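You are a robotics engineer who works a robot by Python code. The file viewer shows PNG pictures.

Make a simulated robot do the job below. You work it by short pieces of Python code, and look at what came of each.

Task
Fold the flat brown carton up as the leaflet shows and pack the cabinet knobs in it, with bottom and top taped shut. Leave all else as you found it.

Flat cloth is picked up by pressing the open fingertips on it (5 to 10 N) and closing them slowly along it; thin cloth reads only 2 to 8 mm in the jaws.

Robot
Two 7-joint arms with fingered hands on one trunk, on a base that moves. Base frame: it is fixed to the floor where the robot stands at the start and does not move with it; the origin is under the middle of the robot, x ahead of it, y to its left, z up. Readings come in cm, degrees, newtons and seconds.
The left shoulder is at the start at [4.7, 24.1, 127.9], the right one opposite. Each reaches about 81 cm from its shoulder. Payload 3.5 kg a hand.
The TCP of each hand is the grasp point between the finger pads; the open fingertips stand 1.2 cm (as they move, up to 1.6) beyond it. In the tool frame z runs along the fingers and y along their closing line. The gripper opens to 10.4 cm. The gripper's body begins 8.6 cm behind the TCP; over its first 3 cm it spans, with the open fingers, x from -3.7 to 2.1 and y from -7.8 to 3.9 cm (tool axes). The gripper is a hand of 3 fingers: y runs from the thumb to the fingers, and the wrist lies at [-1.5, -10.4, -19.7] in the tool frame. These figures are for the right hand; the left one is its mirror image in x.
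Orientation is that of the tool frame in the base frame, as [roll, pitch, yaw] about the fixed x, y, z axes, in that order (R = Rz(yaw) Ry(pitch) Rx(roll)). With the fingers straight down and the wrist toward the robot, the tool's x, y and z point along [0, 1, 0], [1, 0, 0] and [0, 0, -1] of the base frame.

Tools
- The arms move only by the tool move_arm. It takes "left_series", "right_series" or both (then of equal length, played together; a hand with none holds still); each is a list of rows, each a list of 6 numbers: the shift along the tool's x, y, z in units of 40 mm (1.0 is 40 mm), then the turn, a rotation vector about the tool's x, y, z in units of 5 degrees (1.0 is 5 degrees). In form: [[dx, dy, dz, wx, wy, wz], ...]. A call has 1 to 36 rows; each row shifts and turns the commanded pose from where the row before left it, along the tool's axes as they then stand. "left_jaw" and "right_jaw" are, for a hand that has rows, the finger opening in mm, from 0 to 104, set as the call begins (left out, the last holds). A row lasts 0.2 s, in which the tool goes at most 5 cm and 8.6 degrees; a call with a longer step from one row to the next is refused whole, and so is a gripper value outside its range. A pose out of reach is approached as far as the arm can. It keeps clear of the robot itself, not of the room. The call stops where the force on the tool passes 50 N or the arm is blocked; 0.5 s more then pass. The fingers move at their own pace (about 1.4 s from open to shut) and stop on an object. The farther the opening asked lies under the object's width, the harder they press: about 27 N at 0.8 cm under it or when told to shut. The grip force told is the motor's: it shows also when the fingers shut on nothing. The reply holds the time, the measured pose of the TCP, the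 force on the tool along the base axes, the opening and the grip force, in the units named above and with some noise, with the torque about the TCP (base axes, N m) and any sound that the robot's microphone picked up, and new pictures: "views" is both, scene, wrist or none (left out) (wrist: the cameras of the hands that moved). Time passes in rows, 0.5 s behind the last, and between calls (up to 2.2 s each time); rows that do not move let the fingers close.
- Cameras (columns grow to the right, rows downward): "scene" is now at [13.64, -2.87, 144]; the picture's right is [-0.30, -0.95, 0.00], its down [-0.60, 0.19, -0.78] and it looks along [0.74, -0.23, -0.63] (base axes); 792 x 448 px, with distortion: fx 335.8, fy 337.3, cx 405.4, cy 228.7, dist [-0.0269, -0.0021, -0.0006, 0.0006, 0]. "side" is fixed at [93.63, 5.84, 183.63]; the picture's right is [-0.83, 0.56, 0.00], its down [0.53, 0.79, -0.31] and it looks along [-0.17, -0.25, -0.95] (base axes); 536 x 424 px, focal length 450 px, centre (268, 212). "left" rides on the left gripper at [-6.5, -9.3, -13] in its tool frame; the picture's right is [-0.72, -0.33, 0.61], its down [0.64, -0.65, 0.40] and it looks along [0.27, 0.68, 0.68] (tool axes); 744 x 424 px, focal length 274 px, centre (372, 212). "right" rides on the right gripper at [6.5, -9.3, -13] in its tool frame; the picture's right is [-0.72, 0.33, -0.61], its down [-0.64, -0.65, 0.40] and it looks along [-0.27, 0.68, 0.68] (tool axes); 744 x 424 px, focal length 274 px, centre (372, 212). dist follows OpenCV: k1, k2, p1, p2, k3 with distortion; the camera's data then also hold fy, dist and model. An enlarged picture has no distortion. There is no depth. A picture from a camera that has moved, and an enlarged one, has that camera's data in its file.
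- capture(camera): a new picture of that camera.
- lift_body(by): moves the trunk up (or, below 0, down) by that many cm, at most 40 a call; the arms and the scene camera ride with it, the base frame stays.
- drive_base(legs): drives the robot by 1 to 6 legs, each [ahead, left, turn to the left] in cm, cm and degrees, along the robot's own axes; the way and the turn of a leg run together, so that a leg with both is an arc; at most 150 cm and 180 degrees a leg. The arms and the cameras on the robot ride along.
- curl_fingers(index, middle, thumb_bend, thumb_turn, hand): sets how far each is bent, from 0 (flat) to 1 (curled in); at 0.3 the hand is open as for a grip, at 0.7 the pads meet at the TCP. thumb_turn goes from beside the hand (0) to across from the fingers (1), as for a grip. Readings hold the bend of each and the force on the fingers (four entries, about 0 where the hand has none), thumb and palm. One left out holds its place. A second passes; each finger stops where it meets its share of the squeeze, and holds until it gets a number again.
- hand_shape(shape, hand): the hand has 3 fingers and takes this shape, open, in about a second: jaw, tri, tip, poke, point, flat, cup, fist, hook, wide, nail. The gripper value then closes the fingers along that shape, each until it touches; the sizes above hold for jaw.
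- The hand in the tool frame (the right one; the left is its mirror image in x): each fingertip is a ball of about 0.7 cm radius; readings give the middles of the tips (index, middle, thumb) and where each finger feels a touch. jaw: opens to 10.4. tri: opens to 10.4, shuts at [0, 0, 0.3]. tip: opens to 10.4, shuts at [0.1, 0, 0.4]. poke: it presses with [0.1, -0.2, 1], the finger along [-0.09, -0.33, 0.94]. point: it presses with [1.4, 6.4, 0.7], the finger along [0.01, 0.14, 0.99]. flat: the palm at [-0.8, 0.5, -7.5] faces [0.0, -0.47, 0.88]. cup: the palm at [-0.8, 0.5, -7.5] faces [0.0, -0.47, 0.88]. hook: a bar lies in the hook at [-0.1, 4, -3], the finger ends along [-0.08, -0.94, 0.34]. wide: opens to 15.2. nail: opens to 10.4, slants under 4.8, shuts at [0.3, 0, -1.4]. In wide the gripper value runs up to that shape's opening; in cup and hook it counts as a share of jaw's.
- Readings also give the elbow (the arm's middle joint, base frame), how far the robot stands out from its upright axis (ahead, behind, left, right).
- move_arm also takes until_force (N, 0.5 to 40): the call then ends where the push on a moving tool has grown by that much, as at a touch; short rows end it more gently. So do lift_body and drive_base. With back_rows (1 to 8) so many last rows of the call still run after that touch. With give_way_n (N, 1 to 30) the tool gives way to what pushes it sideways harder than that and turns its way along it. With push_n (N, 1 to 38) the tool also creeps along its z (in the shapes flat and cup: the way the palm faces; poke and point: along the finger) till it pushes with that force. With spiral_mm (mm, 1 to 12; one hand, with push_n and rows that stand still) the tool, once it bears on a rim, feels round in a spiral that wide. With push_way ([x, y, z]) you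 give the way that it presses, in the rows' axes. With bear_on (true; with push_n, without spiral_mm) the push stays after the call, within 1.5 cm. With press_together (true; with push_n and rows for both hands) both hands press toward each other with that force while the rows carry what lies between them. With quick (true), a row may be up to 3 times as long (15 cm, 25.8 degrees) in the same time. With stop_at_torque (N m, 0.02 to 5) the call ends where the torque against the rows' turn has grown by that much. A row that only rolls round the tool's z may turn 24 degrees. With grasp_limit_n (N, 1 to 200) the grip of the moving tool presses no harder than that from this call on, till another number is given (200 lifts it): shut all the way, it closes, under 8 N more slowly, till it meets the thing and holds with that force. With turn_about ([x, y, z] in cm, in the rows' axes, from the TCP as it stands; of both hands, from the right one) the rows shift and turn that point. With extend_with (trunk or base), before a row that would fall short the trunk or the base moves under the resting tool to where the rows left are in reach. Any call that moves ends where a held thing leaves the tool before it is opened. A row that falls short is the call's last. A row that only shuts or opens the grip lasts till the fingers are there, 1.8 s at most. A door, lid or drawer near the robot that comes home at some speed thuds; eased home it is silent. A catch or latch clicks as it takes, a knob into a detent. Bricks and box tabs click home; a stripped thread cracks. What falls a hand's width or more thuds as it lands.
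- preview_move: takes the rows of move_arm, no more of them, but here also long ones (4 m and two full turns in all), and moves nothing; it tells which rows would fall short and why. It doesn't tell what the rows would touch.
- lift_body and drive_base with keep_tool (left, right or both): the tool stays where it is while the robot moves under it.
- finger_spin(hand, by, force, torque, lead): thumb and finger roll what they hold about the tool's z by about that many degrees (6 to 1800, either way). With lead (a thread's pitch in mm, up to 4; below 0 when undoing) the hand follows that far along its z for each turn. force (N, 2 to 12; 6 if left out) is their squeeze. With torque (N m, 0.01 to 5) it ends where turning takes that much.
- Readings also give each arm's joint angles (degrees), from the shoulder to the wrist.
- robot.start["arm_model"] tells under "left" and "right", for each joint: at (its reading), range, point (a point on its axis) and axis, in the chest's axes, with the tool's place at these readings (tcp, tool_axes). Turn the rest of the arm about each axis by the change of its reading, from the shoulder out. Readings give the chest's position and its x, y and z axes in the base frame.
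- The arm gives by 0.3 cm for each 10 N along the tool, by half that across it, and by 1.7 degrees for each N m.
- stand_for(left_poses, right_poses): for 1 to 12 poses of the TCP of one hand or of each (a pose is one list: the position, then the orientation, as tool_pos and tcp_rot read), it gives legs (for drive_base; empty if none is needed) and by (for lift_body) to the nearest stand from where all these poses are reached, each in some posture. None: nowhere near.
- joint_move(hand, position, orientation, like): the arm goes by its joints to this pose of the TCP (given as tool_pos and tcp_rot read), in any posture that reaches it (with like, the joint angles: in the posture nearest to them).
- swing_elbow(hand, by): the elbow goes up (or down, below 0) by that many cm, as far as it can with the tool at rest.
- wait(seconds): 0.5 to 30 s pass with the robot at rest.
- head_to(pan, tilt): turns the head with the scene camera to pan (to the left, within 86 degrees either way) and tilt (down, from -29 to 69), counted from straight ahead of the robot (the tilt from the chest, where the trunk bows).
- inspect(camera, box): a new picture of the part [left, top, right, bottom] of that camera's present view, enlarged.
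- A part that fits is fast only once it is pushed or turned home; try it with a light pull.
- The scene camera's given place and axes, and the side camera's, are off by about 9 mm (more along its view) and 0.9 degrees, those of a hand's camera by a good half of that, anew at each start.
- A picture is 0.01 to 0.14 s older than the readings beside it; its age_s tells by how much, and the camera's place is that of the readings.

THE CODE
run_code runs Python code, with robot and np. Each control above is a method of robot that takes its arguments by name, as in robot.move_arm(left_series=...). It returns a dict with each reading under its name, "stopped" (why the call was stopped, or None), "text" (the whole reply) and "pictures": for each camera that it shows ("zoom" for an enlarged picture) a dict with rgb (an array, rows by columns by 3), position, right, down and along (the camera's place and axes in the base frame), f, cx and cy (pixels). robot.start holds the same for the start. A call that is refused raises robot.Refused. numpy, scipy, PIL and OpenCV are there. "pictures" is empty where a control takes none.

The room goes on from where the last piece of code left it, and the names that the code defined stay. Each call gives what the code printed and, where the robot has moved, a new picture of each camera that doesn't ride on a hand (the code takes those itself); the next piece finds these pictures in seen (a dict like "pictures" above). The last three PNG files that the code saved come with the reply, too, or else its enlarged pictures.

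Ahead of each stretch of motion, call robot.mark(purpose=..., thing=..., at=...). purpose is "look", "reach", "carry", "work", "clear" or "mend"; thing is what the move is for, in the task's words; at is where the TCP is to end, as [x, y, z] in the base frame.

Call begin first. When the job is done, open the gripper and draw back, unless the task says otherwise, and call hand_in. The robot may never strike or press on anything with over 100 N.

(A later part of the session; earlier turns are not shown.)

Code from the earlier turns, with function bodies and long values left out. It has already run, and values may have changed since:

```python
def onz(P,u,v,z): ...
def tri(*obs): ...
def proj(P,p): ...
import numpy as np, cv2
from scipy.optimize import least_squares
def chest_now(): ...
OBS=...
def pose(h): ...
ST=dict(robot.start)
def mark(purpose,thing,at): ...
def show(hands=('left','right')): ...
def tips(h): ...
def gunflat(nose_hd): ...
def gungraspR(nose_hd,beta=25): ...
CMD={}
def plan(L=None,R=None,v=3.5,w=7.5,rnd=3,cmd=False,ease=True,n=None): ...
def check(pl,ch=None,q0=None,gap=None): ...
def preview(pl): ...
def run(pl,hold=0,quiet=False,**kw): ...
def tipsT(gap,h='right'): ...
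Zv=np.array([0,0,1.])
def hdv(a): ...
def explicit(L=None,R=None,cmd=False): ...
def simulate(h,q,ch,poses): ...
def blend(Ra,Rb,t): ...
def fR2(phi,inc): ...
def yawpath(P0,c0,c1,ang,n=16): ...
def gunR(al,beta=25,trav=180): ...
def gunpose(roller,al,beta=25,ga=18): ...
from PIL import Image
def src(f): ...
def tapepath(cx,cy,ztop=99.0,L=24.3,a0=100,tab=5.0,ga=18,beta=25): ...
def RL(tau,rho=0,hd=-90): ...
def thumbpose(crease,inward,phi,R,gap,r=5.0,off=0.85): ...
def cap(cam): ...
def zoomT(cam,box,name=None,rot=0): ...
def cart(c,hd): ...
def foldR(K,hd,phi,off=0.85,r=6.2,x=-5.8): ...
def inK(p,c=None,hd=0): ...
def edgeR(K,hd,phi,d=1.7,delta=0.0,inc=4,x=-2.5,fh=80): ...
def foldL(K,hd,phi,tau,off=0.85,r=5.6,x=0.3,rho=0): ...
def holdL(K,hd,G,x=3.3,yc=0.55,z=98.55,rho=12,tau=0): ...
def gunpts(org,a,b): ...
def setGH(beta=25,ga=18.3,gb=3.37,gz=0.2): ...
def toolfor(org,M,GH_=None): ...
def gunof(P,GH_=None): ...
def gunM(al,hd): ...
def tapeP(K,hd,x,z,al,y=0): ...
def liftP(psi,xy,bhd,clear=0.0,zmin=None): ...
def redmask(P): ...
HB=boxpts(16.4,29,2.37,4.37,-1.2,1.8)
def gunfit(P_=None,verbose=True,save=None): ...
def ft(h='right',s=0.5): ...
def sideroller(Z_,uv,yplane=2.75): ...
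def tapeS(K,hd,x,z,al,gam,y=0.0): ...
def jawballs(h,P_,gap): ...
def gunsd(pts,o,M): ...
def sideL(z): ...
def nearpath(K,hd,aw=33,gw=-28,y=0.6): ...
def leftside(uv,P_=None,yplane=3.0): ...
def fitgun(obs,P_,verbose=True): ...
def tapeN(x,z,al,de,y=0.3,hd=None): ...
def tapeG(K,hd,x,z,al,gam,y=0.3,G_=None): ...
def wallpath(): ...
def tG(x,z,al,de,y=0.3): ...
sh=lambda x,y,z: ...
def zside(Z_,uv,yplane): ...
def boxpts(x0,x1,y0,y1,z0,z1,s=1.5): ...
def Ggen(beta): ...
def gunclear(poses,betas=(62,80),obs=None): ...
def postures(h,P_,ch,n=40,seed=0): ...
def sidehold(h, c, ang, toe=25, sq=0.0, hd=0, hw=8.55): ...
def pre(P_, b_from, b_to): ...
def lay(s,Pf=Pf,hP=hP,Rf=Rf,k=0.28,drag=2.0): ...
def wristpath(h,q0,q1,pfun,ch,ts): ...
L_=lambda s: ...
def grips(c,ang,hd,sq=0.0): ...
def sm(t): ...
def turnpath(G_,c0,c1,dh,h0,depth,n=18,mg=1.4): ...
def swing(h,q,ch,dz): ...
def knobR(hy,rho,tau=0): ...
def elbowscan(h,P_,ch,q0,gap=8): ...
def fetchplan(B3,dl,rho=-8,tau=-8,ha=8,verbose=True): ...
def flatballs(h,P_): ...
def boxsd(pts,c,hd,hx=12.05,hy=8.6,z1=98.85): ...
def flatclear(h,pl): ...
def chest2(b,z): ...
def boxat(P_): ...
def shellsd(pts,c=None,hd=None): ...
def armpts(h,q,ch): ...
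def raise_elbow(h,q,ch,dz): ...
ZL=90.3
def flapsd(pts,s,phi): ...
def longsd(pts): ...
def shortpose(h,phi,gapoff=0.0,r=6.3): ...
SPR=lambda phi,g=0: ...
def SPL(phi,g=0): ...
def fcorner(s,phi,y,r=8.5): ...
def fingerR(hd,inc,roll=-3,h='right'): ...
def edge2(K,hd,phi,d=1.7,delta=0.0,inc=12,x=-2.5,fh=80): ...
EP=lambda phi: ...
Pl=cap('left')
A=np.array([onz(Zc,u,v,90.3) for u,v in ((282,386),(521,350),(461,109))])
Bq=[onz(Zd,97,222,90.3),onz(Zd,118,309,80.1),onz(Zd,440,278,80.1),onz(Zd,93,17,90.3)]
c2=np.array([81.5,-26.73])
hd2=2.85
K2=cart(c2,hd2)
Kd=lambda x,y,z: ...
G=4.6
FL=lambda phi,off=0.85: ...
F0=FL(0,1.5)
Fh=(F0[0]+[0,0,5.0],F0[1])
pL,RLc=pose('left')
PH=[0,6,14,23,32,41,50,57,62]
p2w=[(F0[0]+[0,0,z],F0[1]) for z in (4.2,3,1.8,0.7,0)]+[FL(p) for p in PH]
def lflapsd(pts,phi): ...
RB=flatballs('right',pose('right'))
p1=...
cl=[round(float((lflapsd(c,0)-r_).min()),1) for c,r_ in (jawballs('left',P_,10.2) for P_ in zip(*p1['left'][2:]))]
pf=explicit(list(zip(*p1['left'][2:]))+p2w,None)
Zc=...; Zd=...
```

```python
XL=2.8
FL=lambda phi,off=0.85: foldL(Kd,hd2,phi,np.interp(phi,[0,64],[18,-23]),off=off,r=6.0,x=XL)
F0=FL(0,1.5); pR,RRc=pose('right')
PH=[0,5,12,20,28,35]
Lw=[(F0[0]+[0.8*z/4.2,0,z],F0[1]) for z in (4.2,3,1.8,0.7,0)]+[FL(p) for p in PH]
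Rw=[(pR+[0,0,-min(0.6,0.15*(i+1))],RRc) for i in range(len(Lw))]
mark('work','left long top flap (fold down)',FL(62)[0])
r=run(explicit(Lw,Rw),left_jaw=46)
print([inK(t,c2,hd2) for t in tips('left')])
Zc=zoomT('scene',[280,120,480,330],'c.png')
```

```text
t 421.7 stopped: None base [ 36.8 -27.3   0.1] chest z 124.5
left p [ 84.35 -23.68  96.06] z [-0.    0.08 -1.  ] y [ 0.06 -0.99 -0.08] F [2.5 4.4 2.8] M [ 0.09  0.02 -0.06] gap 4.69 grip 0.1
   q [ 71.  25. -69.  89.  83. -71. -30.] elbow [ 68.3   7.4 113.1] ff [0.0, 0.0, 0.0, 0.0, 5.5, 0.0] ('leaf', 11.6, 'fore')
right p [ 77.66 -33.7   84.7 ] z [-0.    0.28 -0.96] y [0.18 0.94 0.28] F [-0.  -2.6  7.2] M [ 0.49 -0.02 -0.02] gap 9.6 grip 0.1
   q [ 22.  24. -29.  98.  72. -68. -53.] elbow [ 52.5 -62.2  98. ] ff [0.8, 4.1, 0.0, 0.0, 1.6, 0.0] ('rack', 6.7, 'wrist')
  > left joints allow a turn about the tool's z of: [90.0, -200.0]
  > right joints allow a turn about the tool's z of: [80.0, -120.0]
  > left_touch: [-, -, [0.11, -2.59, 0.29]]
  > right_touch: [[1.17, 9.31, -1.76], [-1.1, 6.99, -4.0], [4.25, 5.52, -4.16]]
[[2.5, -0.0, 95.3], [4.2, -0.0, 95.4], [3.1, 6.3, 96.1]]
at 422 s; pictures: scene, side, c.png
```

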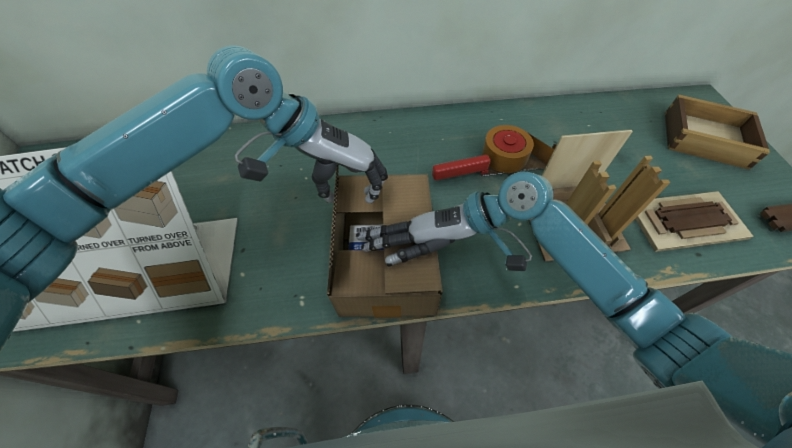

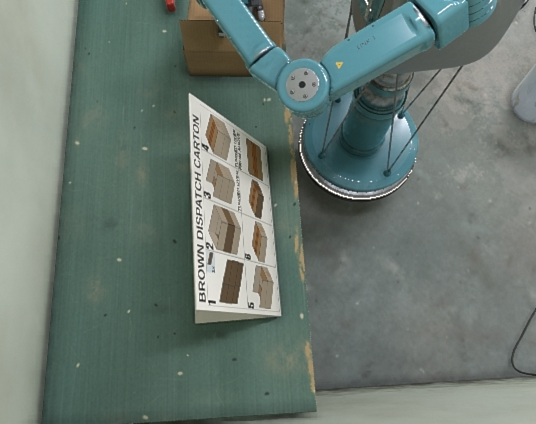

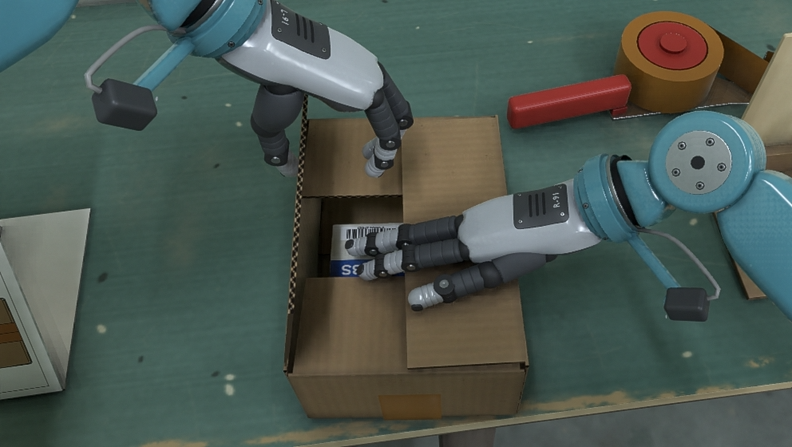

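```python
Zd=zoomT('side',[160,0,310,110],'b.png'); Pl=cap('left'); Image.fromarray(Pl['rgb']).save('a.png')
A=np.array([onz(Zc,u,v,90.3) for u,v in ((286,373),(529,368),(499,115),(308,120))]); print(np.round(A,1),np.round(A.mean(0),2), np.degrees(np.arctan2(*((A[2]+A[3]-A[0]-A[1])[[1,0]]))))
print(np.round(tips('right'),1),np.round(tips('left'),1))
```

```text
[[ 70.2 -18.9  90.3]
 [ 68.3 -36.1  90.3]
 [ 92.2 -38.   90.3]
 [ 93.8 -21.1  90.3]] [ 81.11 -28.51  90.3 ] -4.8491357619220805
[[ 78.3 -25.2  89.5]
 [ 80.7 -24.4  89.5]
 [ 74.6 -29.1  91.1]] [[ 84.  -26.7  95.3]
 [ 85.7 -26.6  95.4]
 [ 84.3 -20.3  96.1]]
at 422 s; pictures: b.png, a.png
```

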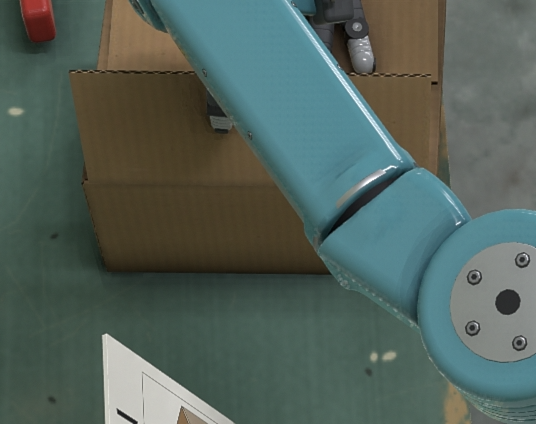

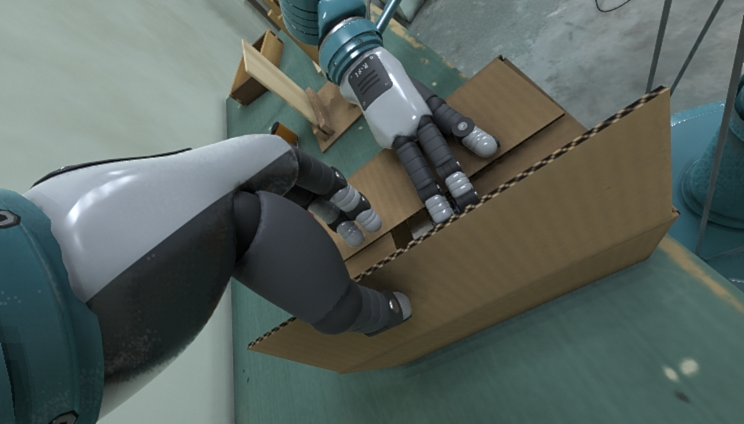

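```python
c2=np.array([81.3,-28.5]); hd2=-4.85; K2=cart(c2,hd2); Kd=lambda x,y,z: K2(x,y,z-8.4)
pR,RRc=pose('right')
mark('mend','carton (pin it for the left long flap)',pR+[0,0,-0.7])
r=run(explicit(None,[(pR+[0,0,-d],RRc) for d in (0.25,0.5,0.7,0.7)])); show(('left',))
print([inK(t,c2,hd2) for t in tips('right')],[inK(t,c2,hd2) for t in tips('left')])
```

```text
t 423.4 stopped: None base [ 36.7 -27.3   0.1] chest z 124.51
right p [ 77.6  -33.52  84.32] z [-0.01  0.29 -0.96] y [0.18 0.94 0.29] F [-1.  -1.9 11.4] M [0.77 0.27 0.1 ] gap 0.01 grip 0.1
   q [ 22.  24. -29.  97.  73. -68. -54.] elbow [ 52.5 -62.2  97.8] ff [1.9, 0.1, 0.0, 0.0, 9.7, 0.0] ('rack', 6.5, 'wrist')
  > right joints allow a turn about the tool's z of: [80.0, -120.0]
  > left_touch: [-, -, [-0.09, -2.47, 0.39]]
  > right_touch: [[1.18, 9.54, -2.01], -, [4.29, 5.73, -4.44]]
t 423.4 stopped: None base [ 36.7 -27.3   0.1] chest z 124.51
left p [ 84.28 -23.57  96.02] z [-0.    0.08 -1.  ] y [ 0.06 -0.99 -0.08] F [4.7 4.6 3.2] M [ 0.09  0.01 -0.13] gap 4.54 grip 0.0
   q [ 71.  25. -69.  89.  83. -71. -30.] elbow [ 68.3   7.4 113.1] ff [0.1, 0.1, 0.0, 0.0, 6.0, 0.0] ('leaf', 11.6, 'fore')
  > right joints allow a turn about the tool's z of: [80.0, -120.0]
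  > left_touch: [-, -, [-0.09, -2.47, 0.39]]
  > right_touch: [[1.18, 9.54, -2.01], -, [4.29, 5.73, -4.44]]
[[-3.4, 3.3, 89.5], [-1.0, 4.2, 89.4], [-6.5, -0.9, 91.0]] [[2.4, 2.2, 95.3], [4.1, 2.4, 95.3], [2.1, 8.2, 95.9]]
at 423 s; pictures: scene, side
```

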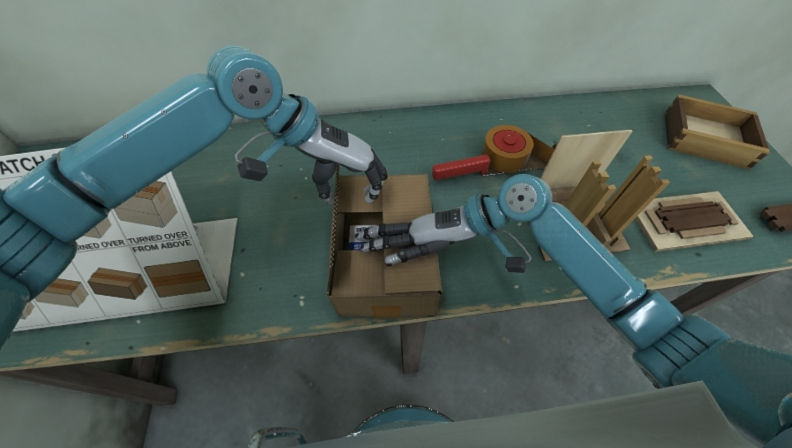

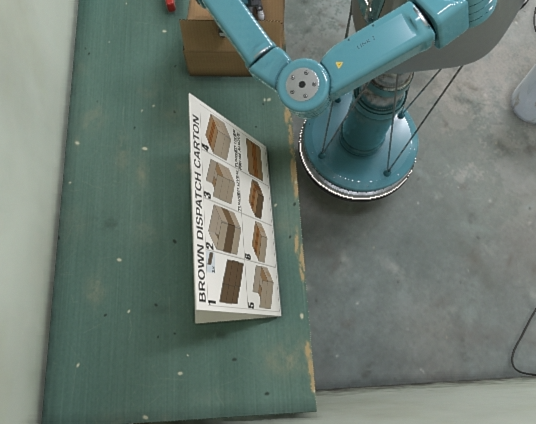

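```python
pR,RRc=pose('right'); pL,RLc=pose('left')
def FL(phi): return foldL(Kd,hd2+np.interp(phi,[9,45],[8,2]),phi,np.interp(phi,[9,64],[-5,-23]),off=0.85,r=5.55,x=0) 
def FL(phi):
    R=RL(np.interp(phi,[9,64],[-5,-23]),0,hd2-90+np.interp(phi,[9,45],[8,2]))
    return thumbpose(K2(np.interp(phi,[9,60],[2.1,2.8]),8.4,ZL),-hdv(hd2+90),phi,R,G,r=np.interp(phi,[9,40],[5.5,5.6]),off=0.85)
print(np.round(FL(9)[0]-pL,2))
PH=[11,15,21,28,35,41]
mark('work','left long top flap (fold down)',FL(62)[0])
r=run(explicit([FL(p) for p in PH],[(pR+[0,0,-min(0.3,0.15*(i+1))],RRc) for i in range(len(PH))]))
print([inK(t,c2,hd2) for t in tips('right')],[inK(t,c2,hd2) for t in tips('left')])
Zc=zoomT('scene',[280,120,480,330],'c.png')
```

```text
[-0.01  0.21 -0.15]
t 425.1 stopped: None base [ 36.8 -27.3   0.1] chest z 124.53
left p [ 84.08 -26.21  94.58] z [ 0.01  0.27 -0.96] y [-0.04 -0.96 -0.27] F [0.8 6.7 2.3] M [ 0.05 -0.01 -0.01] gap 4.59 grip 0.0
   q [ 75.  14. -75.  80.  80. -77. -31.] elbow [ 70.4   1.4 114.5] ff [0.0, 0.0, 0.0, 0.0, 6.9, 0.0] ('leaf', 13.8, 'fore')
right p [ 77.61 -33.4   84.52] z [-0.01  0.31 -0.95] y [0.18 0.94 0.3 ] F [-0.7 -1.2 21. ] M [1.12 0.45 0.13] gap 0.01 grip 0.1
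   q [ 22.  24. -28.  97.  74. -67. -55.] elbow [ 52.7 -62.   98. ] ff [6.5, 0.0, 0.0, 0.0, 15.0, 0.0] ('rack', 6.3, 'wrist')
  > left joints allow a turn about the tool's z of: [50.0, -170.0]
  > right joints allow a turn about the tool's z of: [80.0, -100.0]
  > left_touch: [-, -, [-0.2, -2.67, 0.63]]
  > right_touch: [[0.97, 6.65, -4.0], -, [4.54, 5.76, -4.07]]
[[-3.5, 3.3, 89.7], [-1.1, 4.2, 89.5], [-6.6, -1.0, 90.9]] [[2.1, -0.3, 93.3], [3.8, -0.2, 93.3], [2.2, 5.6, 95.1]]
at 425 s; pictures: scene, side, c.png
```

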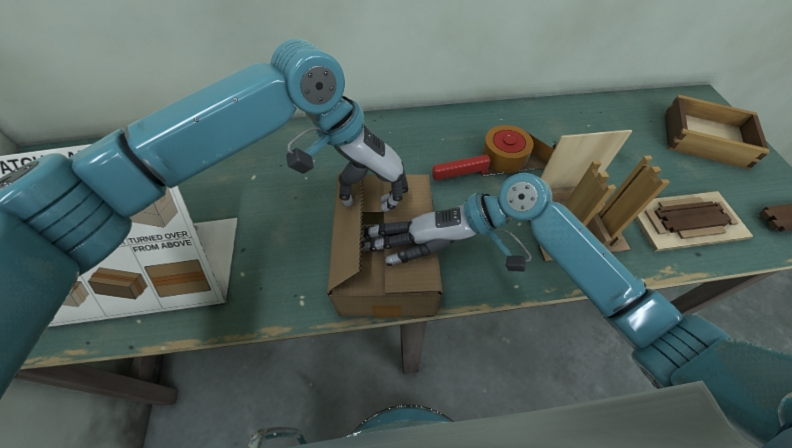

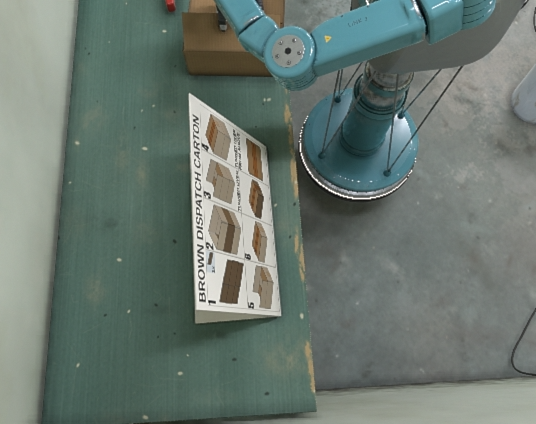

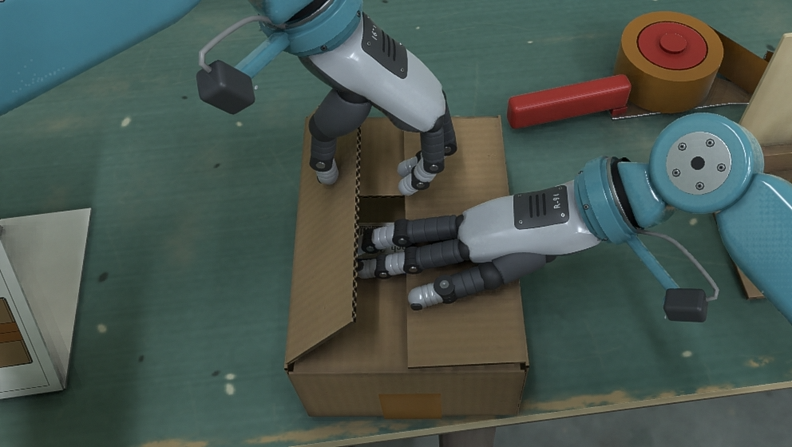

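```python
pR,RRc=pose('right')
def FL(phi):
    R=RL(np.interp(phi,[41,65],[-15.5,-22.5]),0,hd2-90+np.interp(phi,[41,65],[2.5,0]))
    return thumbpose(K2(np.interp(phi,[41,65],[2.5,2.8]),8.4,ZL),-hdv(hd2+90),phi,R,G,r=np.interp(phi,[41,65],[5.6,6.1]),off=0.8)
PH=[46,52,58,63,66.5,68]
print([inK(FL(68)[0]+FL(68)[1]@t,c2,hd2) for t in tipsT(G,'left')])
r=run(explicit([FL(p) for p in PH],[(pR+[0,0,0.1*(i+1)],RRc) for i in range(len(PH))],cmd='left'))
print([inK(t,c2,hd2) for t in tips('right')],[inK(t,c2,hd2) for t in tips('left')])
Zc=zoomT('scene',[280,120,480,330],'c.png'); Image.fromarray(cap('right')['rgb']).save('a.png')
```

```text
[[2.2, -2.5, 90.8], [3.9, -2.4, 90.8], [2.8, 3.0, 93.3]]
t 426.8 stopped: None base [ 36.7 -27.3   0.1] chest z 124.53
left p [ 83.8  -28.77  92.55] z [ 0.03  0.38 -0.92] y [-0.08 -0.92 -0.38] F [0.6 5.7 8.1] M [ 0.02  0.02 -0.03] gap 4.27 grip 0.0
   q [ 76.   5. -79.  71.  76. -80. -32.] elbow [ 70.8  -3.5 114.8] ff [2.5, 1.5, 0.1, 0.0, 5.0, 0.0] ('table', 12.8, 'fing')
right p [ 77.56 -33.48  84.67] z [-0.01  0.3  -0.95] y [0.18 0.94 0.29] F [-2.1 -3.5 13.3] M [0.82 0.33 0.13] gap 0.01 grip 0.0
   q [ 22.  24. -28.  98.  73. -68. -54.] elbow [ 52.5 -62.3  97.9] ff [1.0, 0.1, 0.1, 0.0, 11.9, 0.0] ('rack', 6.3, 'wrist')
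  > left joints allow a turn about the tool's z of: [40.0, -110.0]
  > right joints allow a turn about the tool's z of: [80.0, -80.0]
  > left_touch: [[-0.97, 2.84, 1.2], [0.93, 2.99, 1.09], [-0.08, -2.55, 0.75]]
  > right_touch: [[1.21, 9.62, -2.32], -, [4.4, 5.67, -3.94]]
[[-3.4, 3.3, 90.3], [-1.1, 4.1, 89.6], [-6.6, -1.0, 90.8]] [[1.9, -2.4, 91.3], [3.7, -2.6, 91.1], [2.5, 2.7, 93.3]]
at 427 s; pictures: scene, side, c.png, a.png
```

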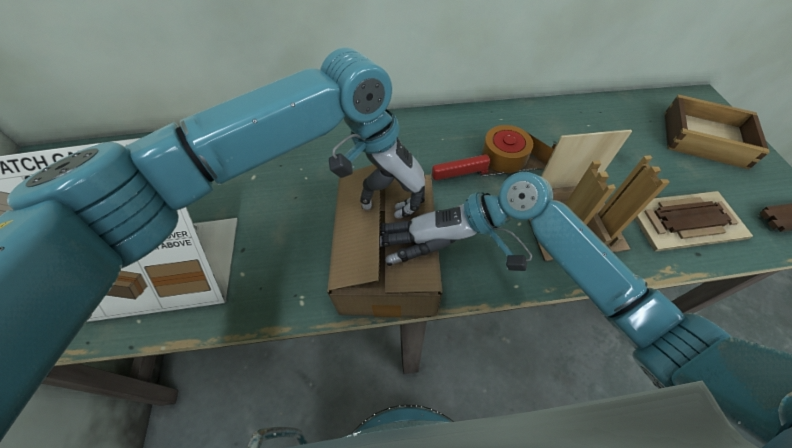

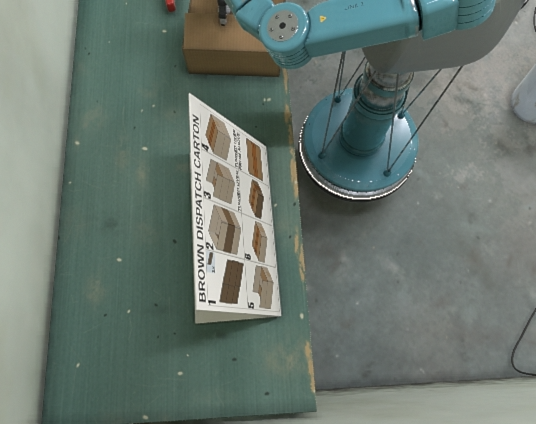

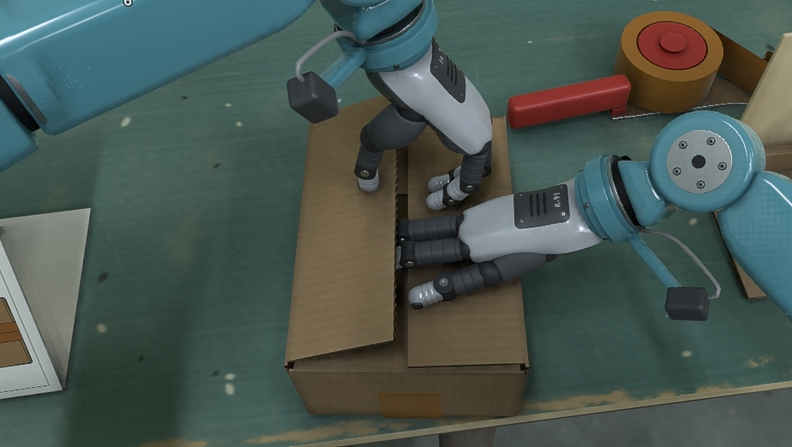

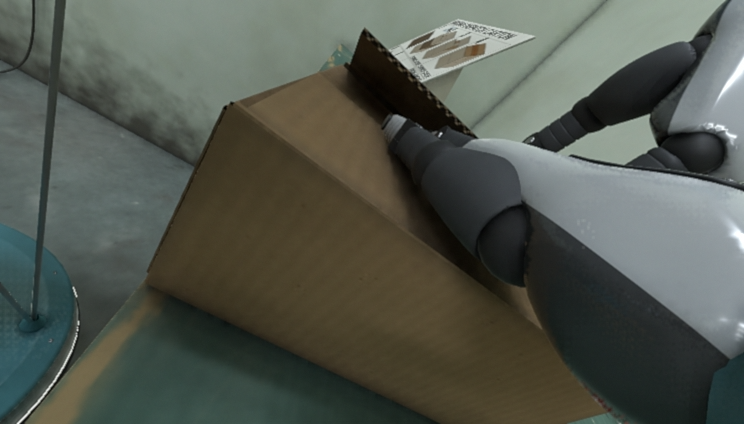

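```python
Zg=zoomT('scene',[425,115,545,190],'a.png'); Pl=cap('left'); Image.fromarray(Pl['rgb']).save('b.png')
print(HB.min(0),HB.max(0))
def gunlie(nose,hd):
    a,b=gunflat(hd); return np.array([nose[0],nose[1],83.2]),np.stack([a,b,np.cross(a,b)],1)
m=redmask(Zg).astype('u1'); n,lab,st,ce=cv2.connectedComponentsWithStats(m); print([(st[k].tolist(),np.round(ce[k])) for k in range(1,n) if st[k,4]>300])
```

```text
[16.4   2.37 -1.19] [29.    4.37  1.79]
[([444, 93, 191, 130, 18606], array([539., 157.])), ([79, 239, 345, 148, 27991], array([248., 313.])), ([372, 328, 41, 24, 541], array([391., 339.]))]
at 427 s; pictures: a.png, b.png
```

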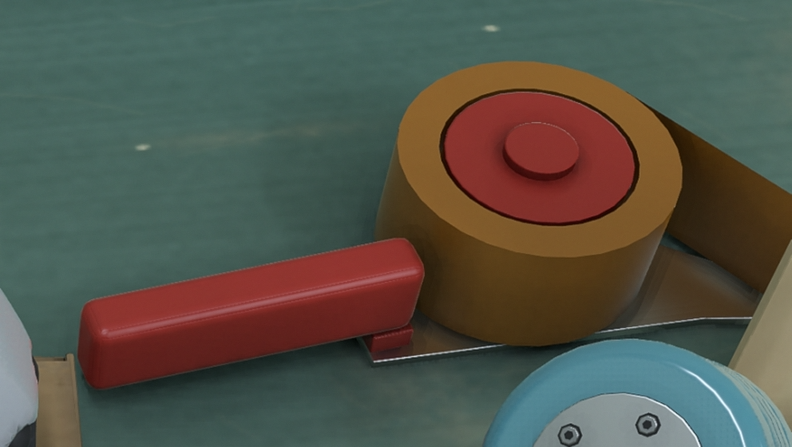

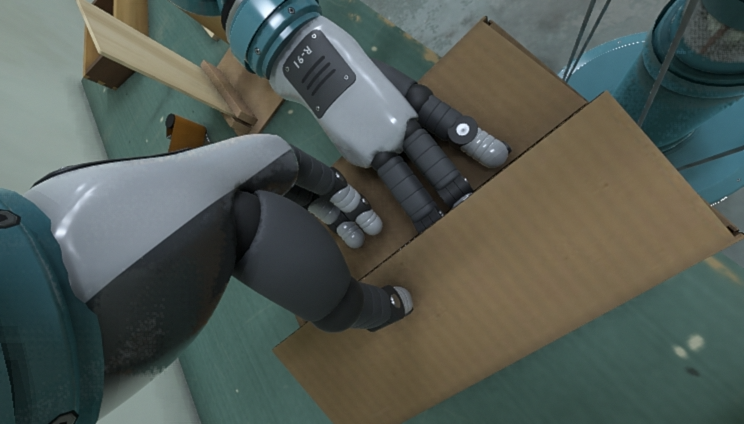

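```python
def fitlie(Pc,mask,x0):
    cs=max(cv2.findContours(mask,cv2.RETR_EXTERNAL,cv2.CHAIN_APPROX_NONE)[0],key=len); m2=np.zeros_like(mask); cv2.fillConvexPoly(m2,cv2.convexHull(cs),1)
    cs=max(cv2.findContours(m2,cv2.RETR_EXTERNAL,cv2.CHAIN_APPROX_NONE)[0],key=len)[:,0].astype(float)[::6]
    def res(x):
        o,M=gunlie(x[:2],x[2]); H=cv2.convexHull(proj(Pc,o+HB@M.T).astype('f4'))[:,0].astype(float)
        E=np.roll(H,-1,0)-H; N=np.stack([E[:,1],-E[:,0]],1)/np.linalg.norm(E,axis=1)[:,None]
        if ((H.mean(0)-H)*N).sum(1).mean()>0: N=-N
        return ((cs[:,None]-H[None])*N[None]).sum(2).max(1)
    s=least_squares(res,x0,jac=lambda x:np.stack([(res(x+dx)-res(x-dx))/(2*np.abs(dx).sum()) for dx in np.diag([.02,.02,.2])],1)); return s.x,np.sqrt(np.mean(s.fun**2))
k=[k for k in range(1,n) if st[k,4]>20000][0]
xg,e=fitlie(Zg,(lab==k).astype('u1'),np.array([99,-69.5,-84.])); print(np.round(xg,1),e)
og,Mg=gunlie(xg[:2],xg[2]); PG=og+Mg@np.array([18.3,3.37,0.2]); print(np.round(PG,1),np.round(proj(Zg,og+Mg@np.array([10.2,5.95,-3.2]))))
hG=xg[2]; RG=gungraspR(hG,25)
pR,RRc=pose('right'); pL,RLc=pose('left'); bk_=-hdv(83)
Rw=[(pR+bk_*a+Zv*b,RRc) for a,b in ((0,0.7),(0.2,1.3),(1.2,1.95),(2.6,2.65),(4.4,3.3),(6.6,4.4))]
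rest=plan(None,[Rw[-1],(np.array([86,-47,95.]),blend(RRc,RG,.4)),(PG+[-0.3,2,9.5],RG)],v=3.0,w=7.5,rnd=2)
Ps_,Rs_=rest['right'][2:]; i0=np.argmin(np.linalg.norm(Ps_-Rw[-1][0],axis=1))+1
while np.linalg.norm(Ps_[i0]-Rw[-1][0])<1.5: i0+=1
Rw+=list(zip(Ps_[i0:],Rs_[i0:]))
def holdP(K,hd,tau,rho,x,yf,z):
    R=RL(tau,rho,hd-90); T=tipsT(G,'left'); return (K(x,yf,z)-R@((T[0]+T[1])/2),R)
Lw=[]
for i in range(len(Rw)):
    s=sm(np.clip((i-4)/8,0,1)); P_=holdP(K2,hd2,-22.5*(1-s),0,2.9,-2.5,91.2-0.55*s); Lw.append(P_)
off=pL-Lw[0][0]; Lw=[(p+off,R) for p,R in Lw]; print(np.round(off,2))
pl=explicit(Lw,Rw); check(pl,gap=5); preview(pl); print(np.round(np.linalg.norm(np.diff(pl['right'][2],axis=0),axis=1),1))
print(simulate('right',np.array(ST['right_joint angles'],float),chest_now(),Rw))
print([round(float((gunsd(c,og,Mg)-r_).min()),1) for c,r_ in (flatballs('right',P_) for P_ in Rw)])
```

```text
[ 99.1 -70.  -82.8] 2.174006797468988
[100.2 -51.5  83. ] [[553. 137.]]
[-0.16 -0.14 -0.27]
left 18 rows; ik err 0.01 worst ('leaf', 11.2, 'fore', 12) q [ 66.  17. -70.  78.  85. -66. -45.] elbow [ 68.    3.2 110.3]
right 18 rows; ik err 0.01 worst ('rack', 2.4, 'wrist', 5) q [ 50.  14. -36.  77.   1. -80.  13.] elbow [ 64.6 -56.7 104.8]
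every row is in reach
left fingertips at the last pose, as now bent (base frame): [[55.8, -69.0, 90.3], [57.1, -70.1, 90.2], [59.6, -64.7, 90.2]]
right fingertips at the last pose, as now bent (base frame): [[70.8, -94.8, 94.5], [70.7, -97.4, 94.9], [68.3, -90.1, 94.9]]
[0.6 1.2 1.6 1.9 2.5 2.4 2.9 2.9 2.9 2.5 2.1 2.1 2.1 2.1 2.1 2.1 1.1]
(array([ 50.06,  13.93, -35.56,  77.07,   0.69, -80.28,  13.5 ]), {'step': 9, 'margin': 34, 'err': 0.01, 'min6': 68, 'worst': ('rack', 2.4, 'wrist')})
[19.9, 20.2, 20.4, 20.7, 20.7, 21.0, 19.3, 17.1, 15.1, 13.9, 13.1, 12.0, 11.4, 10.9, 10.6, 10.8, 10.5, 10.3]
at 427 s; pictures: scene, side
```

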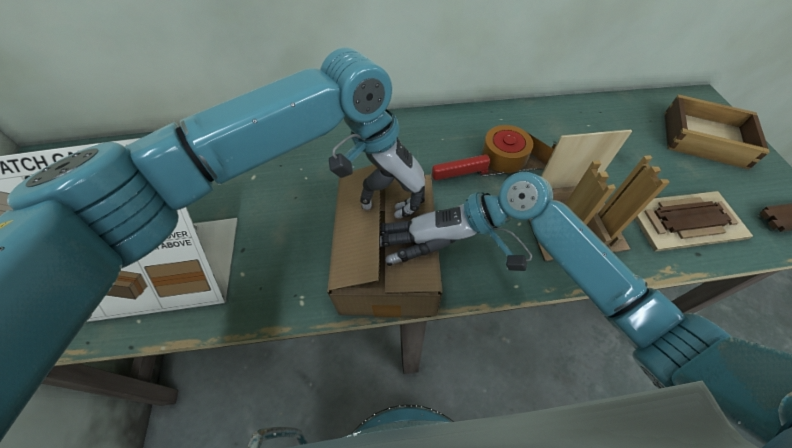

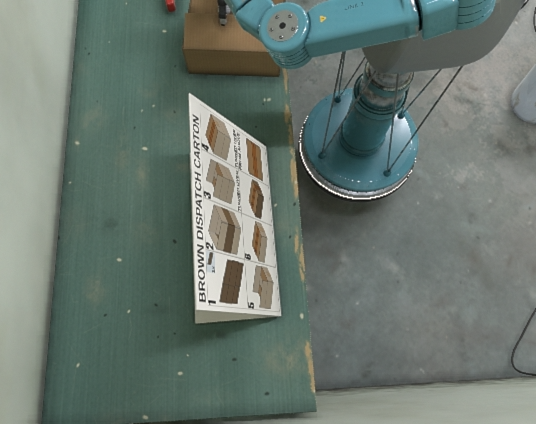

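```python
mark('reach','tape gun',PG)
r=run(pl)
print([inK(t,c2,hd2) for t in tips('left')])
Zc=zoomT('scene',[280,120,480,330],'c.png'); Pl=cap('left'); Image.fromarray(Pl['rgb']).save('a.png')
```

```text
t 429.7 stopped: stopped in row 12 (left hand): the force on the tool passed its limit at 54 N (the readings are from after the stop) (hand on the other arm); the commanded pose is now the measured one base [ 36.8 -27.3   0.1] chest z 124.43
left p [ 85.79 -29.13  92.94] z [-0.01  0.11 -0.99] y [ 0.01 -0.99 -0.11] F [-1.   4.3  4.9] M [ 0.01 -0.05 -0.02] gap 4.04 grip 10.2
   q [ 71.  12. -71.  74.  80. -70. -35.] elbow [ 69.8   1.  112.4] ff [0.0, 2.0, 0.0, 0.0, 3.4, 0.1] ('leaf', 12.8, 'fore')
right p [ 81.95 -44.38  92.83] z [ 0.12  0.02 -0.99] y [0.4  0.91 0.07] F [ 0.7 -2.4 -0.2] M [ 0.09  0.03 -0.17] gap 0.01 grip 0.0
   q [ 28.  37. -23. 113.  62. -76. -31.] elbow [ 54.1 -68.1 102.3] ff [0.1, 0.0, 0.1, 0.0, 0.1, 0.0] ('rack', 8.6, 'fore')
  > left joints allow a turn about the tool's z of: [50.0, -160.0]
  > right joints allow a turn about the tool's z of: [120.0, -180.0]
  > stops so far: 1, the hardest at 54 N
  > stopped in row 12 (left hand): the force on the tool passed its limit at 54 N (the readings are from after the stop) (hand on the other arm); the commanded pose is now the measured one
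  > left_touch: [[-1.12, 4.87, -3.25], [1.75, 5.66, -3.42], [-0.37, -2.7, 1.18]]
  > right_touch: [[1.31, 10.36, -2.46], [-1.45, 10.8, -2.04], -]
[[4.3, -3.0, 92.2], [5.8, -2.7, 92.4], [4.2, 2.2, 93.1]]
at 430 s; hardest force stop 54 N; pictures: scene, side, c.png, a.png
```

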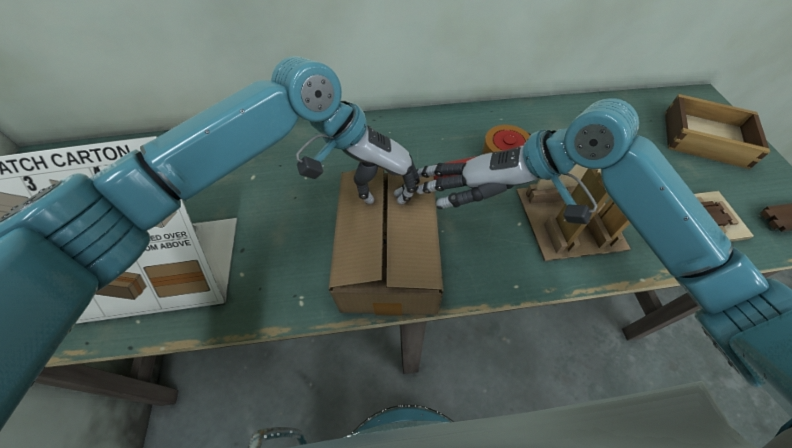

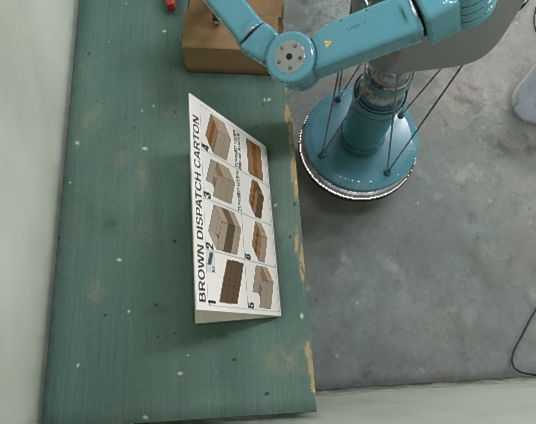

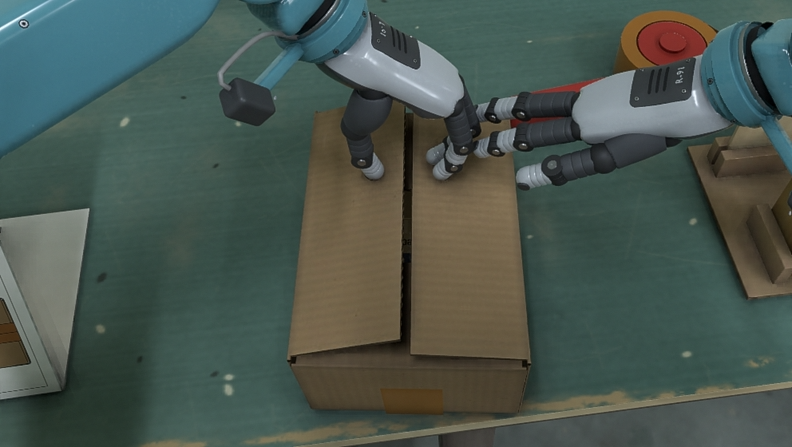

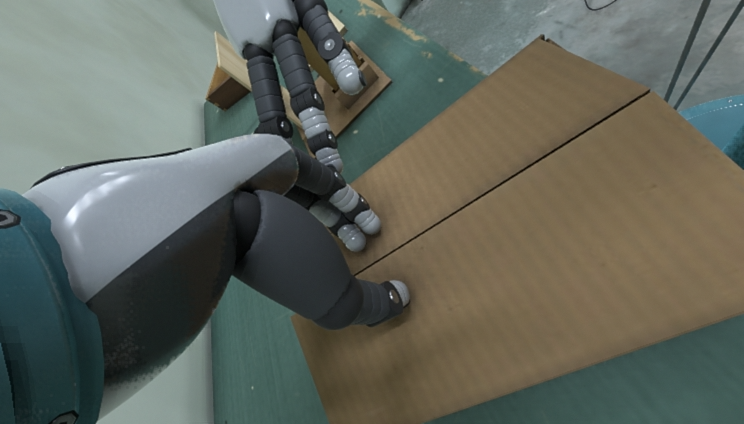

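```python
def hh(BL,BR): return float((np.linalg.norm(BL[0][:,None]-BR[0][None],axis=2)-BL[1][:,None]-BR[1][None]).min())
Zd=zoomT('side',[160,0,310,110],'b.png')
A=np.array([onz(Zc,u,v,90.3) for u,v in ((288,361),(532,364),(506,113),(314,112))]); print(np.round(A,1),np.round(A.mean(0),2), np.degrees(np.arctan2(*((A[2]+A[3]-A[0]-A[1])[[1,0]]))))
print('left cam',np.round([onz(Pl,543,35,90.4),onz(Pl,293,317,90.4)],1))
pR,RRc=pose('right'); pL,RLc=pose('left'); BL=jawballs('left',(pL,RLc),4.2)
print('now',round(hh(BL,flatballs('right',(pR,RRc))),1))
Rw=[(pR+[-0.4,-3.2,1.0],RRc),(np.array([86,-51,96.]),blend(RRc,RG,.3)),(np.array([94,-52,95.]),blend(RRc,RG,.75)),(PG+[-0.3,1.5,9.5],RG)]
pl=plan(None,Rw,v=3.0,w=7.5,rnd=1.5); check(pl,gap=5); preview(pl)
print([round(hh(BL,flatballs('right',P_)),1) for P_ in zip(*pl['right'][2:])])
print([round(float(min(OBS['rack'](x)-rr for x,rr in zip(*flatballs('right',P_)))),1) for P_ in zip(*pl['right'][2:])])
```

```text
[[ 71.  -19.2  90.3]
 [ 68.5 -36.4  90.3]
 [ 92.3 -38.7  90.3]
 [ 94.7 -21.7  90.3]] [ 81.62 -29.02  90.3 ] -5.829592006436001
left cam [[ 68.6 -36.1  90.4]
 [ 95.8 -31.3  90.4]]
now -0.3
right 11 rows; ik err 0.0 worst ('rack', 7.8, 'fore', 8) q [ 50.  15. -36.  78.   2. -80.  14.] elbow [ 64.6 -57.2 104.8]
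every row is in reach
right fingertips at the last pose, as now bent (base frame): [[70.2, -95.9, 93.9], [69.9, -99.1, 94.9], [68.1, -91.0, 94.9]]
[0.8, 3.0, 4.7, 7.1, 8.1, 8.9, 10.5, 10.8, 7.6, 4.7, 3.6]
[8.9, 8.6, 9.0, 9.4, 9.8, 10.1, 10.5, 10.9, 11.7, 12.9, 13.6]
at 430 s; pictures: scene, side, b.png
```

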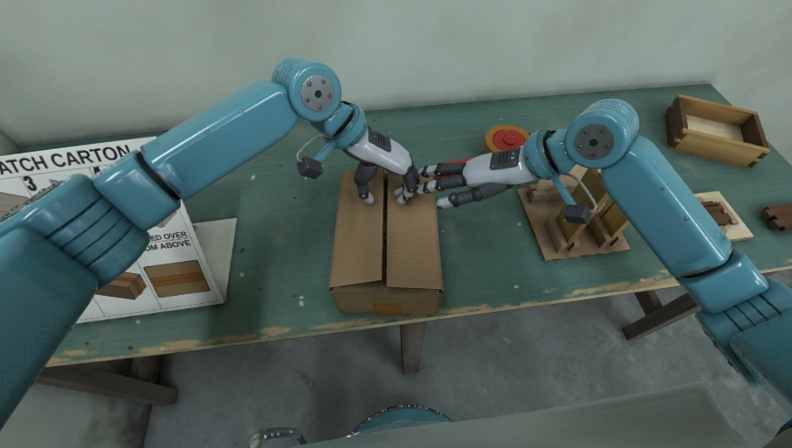

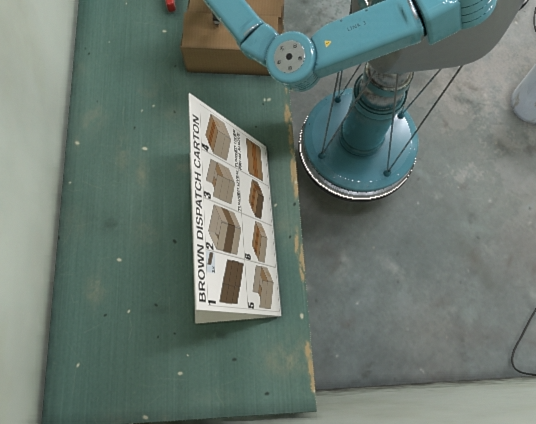

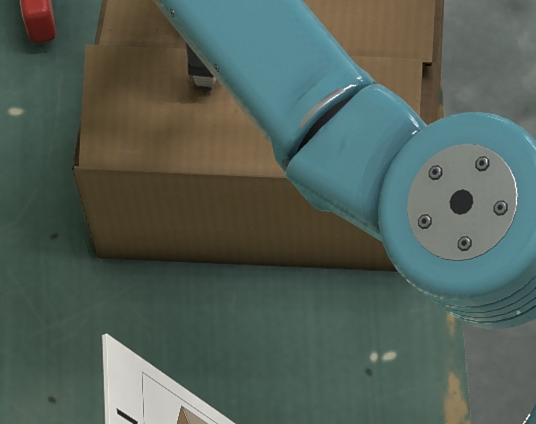

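```python
c2=np.array([81.85,-29.0]); hd2=-5.85; K2=cart(c2,hd2)
tl=[inK(t,c2,hd2) for t in tips('left')]; print(tl)
pr_=plan(None,Rw[:3],v=3.0,w=7.5,rnd=1.5); Rw2=list(zip(*pr_['right'][2:])); n=len(Rw2)+1; Rw2+=[Rw2[-1]]
Lt=holdL(K2,hd2+2,G,x=4.1,yc=0.45,z=90.3,rho=0); Lt=(Lt[0]+0,Lt[1]); Lt=(K2(4.1,0.45,0)+[0,0,Lt[0][2]],Lt[1]); print(inK(pL,c2,hd2),inK(Lt[0],c2,hd2))
Lw=[(pL+(Lt[0]-pL)*s,blend(RLc,Lt[1],s)) for s in (sm(np.clip((i-0.5)/(n-2.5),0,1)) for i in range(n))]
pl=explicit(Lw,Rw2); check(pl,gap=5)
cl=[round(hh(jawballs('left',a,4.6),flatballs('right',b)),1) for a,b in zip(Lw,Rw2)]; print(cl)
if min(cl)>0.5:
    mark('mend','right hand clear of the left; long top flaps pressed flat',Rw2[-1][0])
    r=run(pl); print([inK(t,c2,hd2) for t in tips('left')])
    Zc=zoomT('scene',[280,120,480,330],'c.png'); Pl=cap('left'); Image.fromarray(Pl['rgb']).save('a.png')
```

```text
[[3.8, -2.5, 92.2], [5.2, -2.2, 92.4], [3.5, 2.7, 93.1]]
[3.9, 0.3, 92.9] [4.1, 0.4, 90.7]
left 10 rows; ik err 0.01 worst ('leaf', 11.0, 'fore', 8) q [ 66.  13. -68.  71.  85. -66. -48.] elbow [ 68.6   1.4 110.5]
right 10 rows; ik err 0.0 worst ('rack', 7.9, 'palm', 1) q [ 42.  28. -29. 100.  20. -83.   2.] elbow [ 60.3 -64.  103.6]
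[0.6, 2.8, 4.5, 6.8, 8.4, 9.2, 10.7, 12.2, 12.1, 12.1]
t 432.8 stopped: None base [ 36.7 -27.3   0.1] chest z 124.42
left p [ 85.86 -29.28  91.46] z [ 0.01 -0.   -1.  ] y [-0.08 -1.    0.  ] F [-2.8  1.5 18.4] M [0.31 0.08 0.09] gap 4.37 grip 0.5
   q [ 67.  14. -68.  72.  85. -67. -48.] elbow [ 68.6   1.6 111. ] ff [2.2, 2.3, 0.0, 0.0, 14.5, 0.1] ('leaf', 11.2, 'fore')
right p [ 93.74 -51.92  94.84] z [ 0.1  -0.31 -0.94] y [ 0.93  0.35 -0.02] F [ 0.1  0.6 -0.4] M [-0.03 -0.02 -0.01] gap 9.61 grip 0.1
   q [ 41.  28. -29. 100.  20. -84.   2.] elbow [ 60.  -63.6 103.4] ff [0.0, 0.0, 0.1, 0.1, 0.1, 0.0] ('rack', 8.0, 'fore')
  > left joints allow a turn about the tool's z of: [40.0, -180.0]
  > right joints allow a turn about the tool's z of: [140.0, -110.0]
  > stops so far: 1, the hardest at 54 N
  > left_touch: [[-0.9, 2.88, 1.18], [0.74, 2.77, 1.21], [-0.65, -3.1, 1.15]]
[[3.5, -2.7, 91.1], [5.2, -2.6, 91.1], [3.7, 3.0, 91.3]]
at 433 s; pictures: scene, side, c.png, a.png
```

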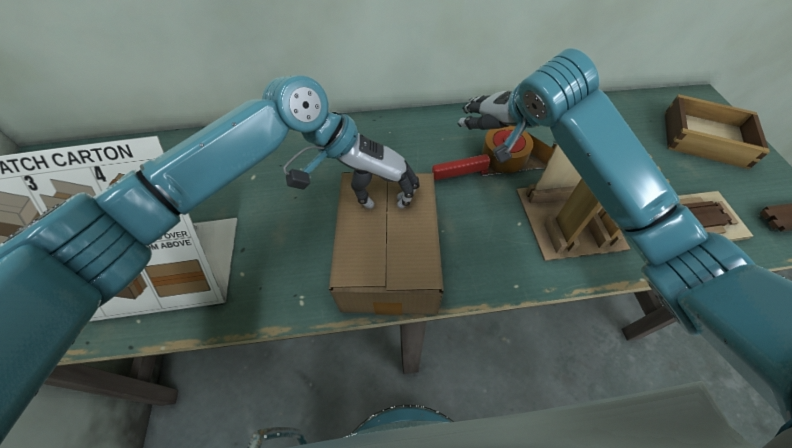

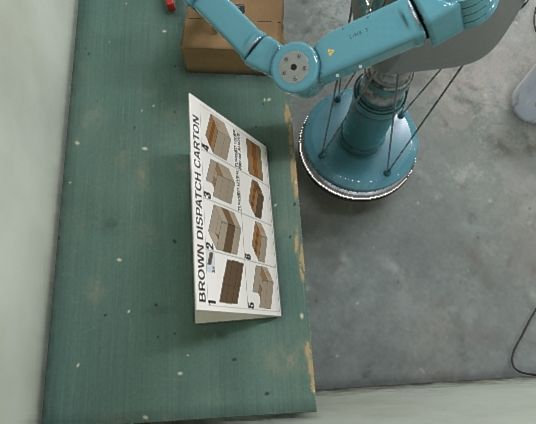

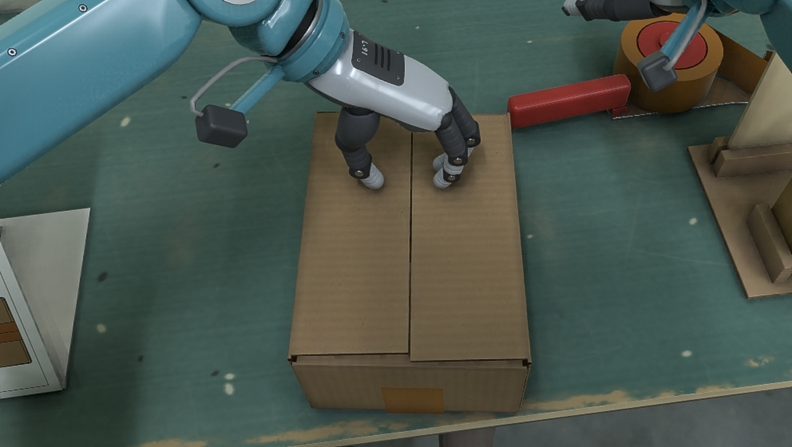

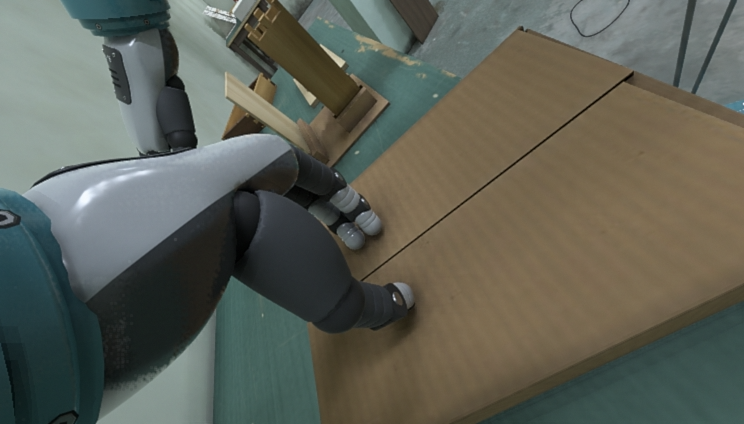

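```python
cN=np.array([83.0,-25.0]); hN=0.0
Lc=CMD['left']; print(np.round(Lc[0],2))
def holdT(K,hd,rho,tau,zt,x=3.85,yt=3.3):
    R=RL(tau,rho,hd-90); return (K(x,yt,zt)-R@tipsT(G,'left')[2],R)
print(inK(Lc[0]+Lc[1]@tipsT(G,'left')[2],c2,hd2))
Lw=[]; n=14
for i in range(1,n+1):
    s=sm(np.clip((i-1.5)/6.5,0,1)); l=sm(np.clip((i-5)/9,0,1)); b=min(1,i/2)
    c_=c2+(cN-c2)*s; h_=hd2+(hN-hd2)*s; rho=38*l
    Lw.append(holdT(cart(c_,h_),h_+2*(1-l),rho,-4.5*b*(1-l),90.4+0.3*b,x=4.0-0.7*np.radians(rho),yt=3.45))
pl=explicit(Lw,None,cmd=True); check(pl,gap=4.6); preview(pl); print(np.round(Lw[0][0]-Lc[0],2))
RB=flatballs('right',pose('right')); cl=[round(hh(jawballs('left',a,4.6),RB),1) for a in Lw]; print(cl)
c,rr=jawballs('left',Lw[-1],4.6); print(np.round(boxsd(c,cN,hN,z1=90.5)-rr,1))
```

```text
[ 85.97 -28.97  90.67]
[4.0, 3.5, 90.4]
left 14 rows; ik err 0.01 worst ('leaf', 10.2, 'fore', 5) q [ 55.  32. -73. 107.  37. -45. -27.] elbow [ 62.9  10.9 107.3]
every row is in reach
left fingertips at the last pose, as now bent (base frame): [[60.2, -67.2, 90.1], [61.4, -67.9, 91.1], [63.3, -62.5, 90.4]]
[ 0.   -0.03  0.03]
[11.6, 11.4, 11.9, 12.7, 13.7, 14.6, 15.2, 15.5, 15.5, 15.5, 15.5, 15.6, 15.6, 15.6]
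[-1.1  0.5  2.3  4.2  5.6  0.2  1.8  3.6  5.4  6.8 -0.7  1.2  3.   5.3  6.1  8.  10.5 12.   4.5  9.7]
at 433 s; pictures: scene, side
```

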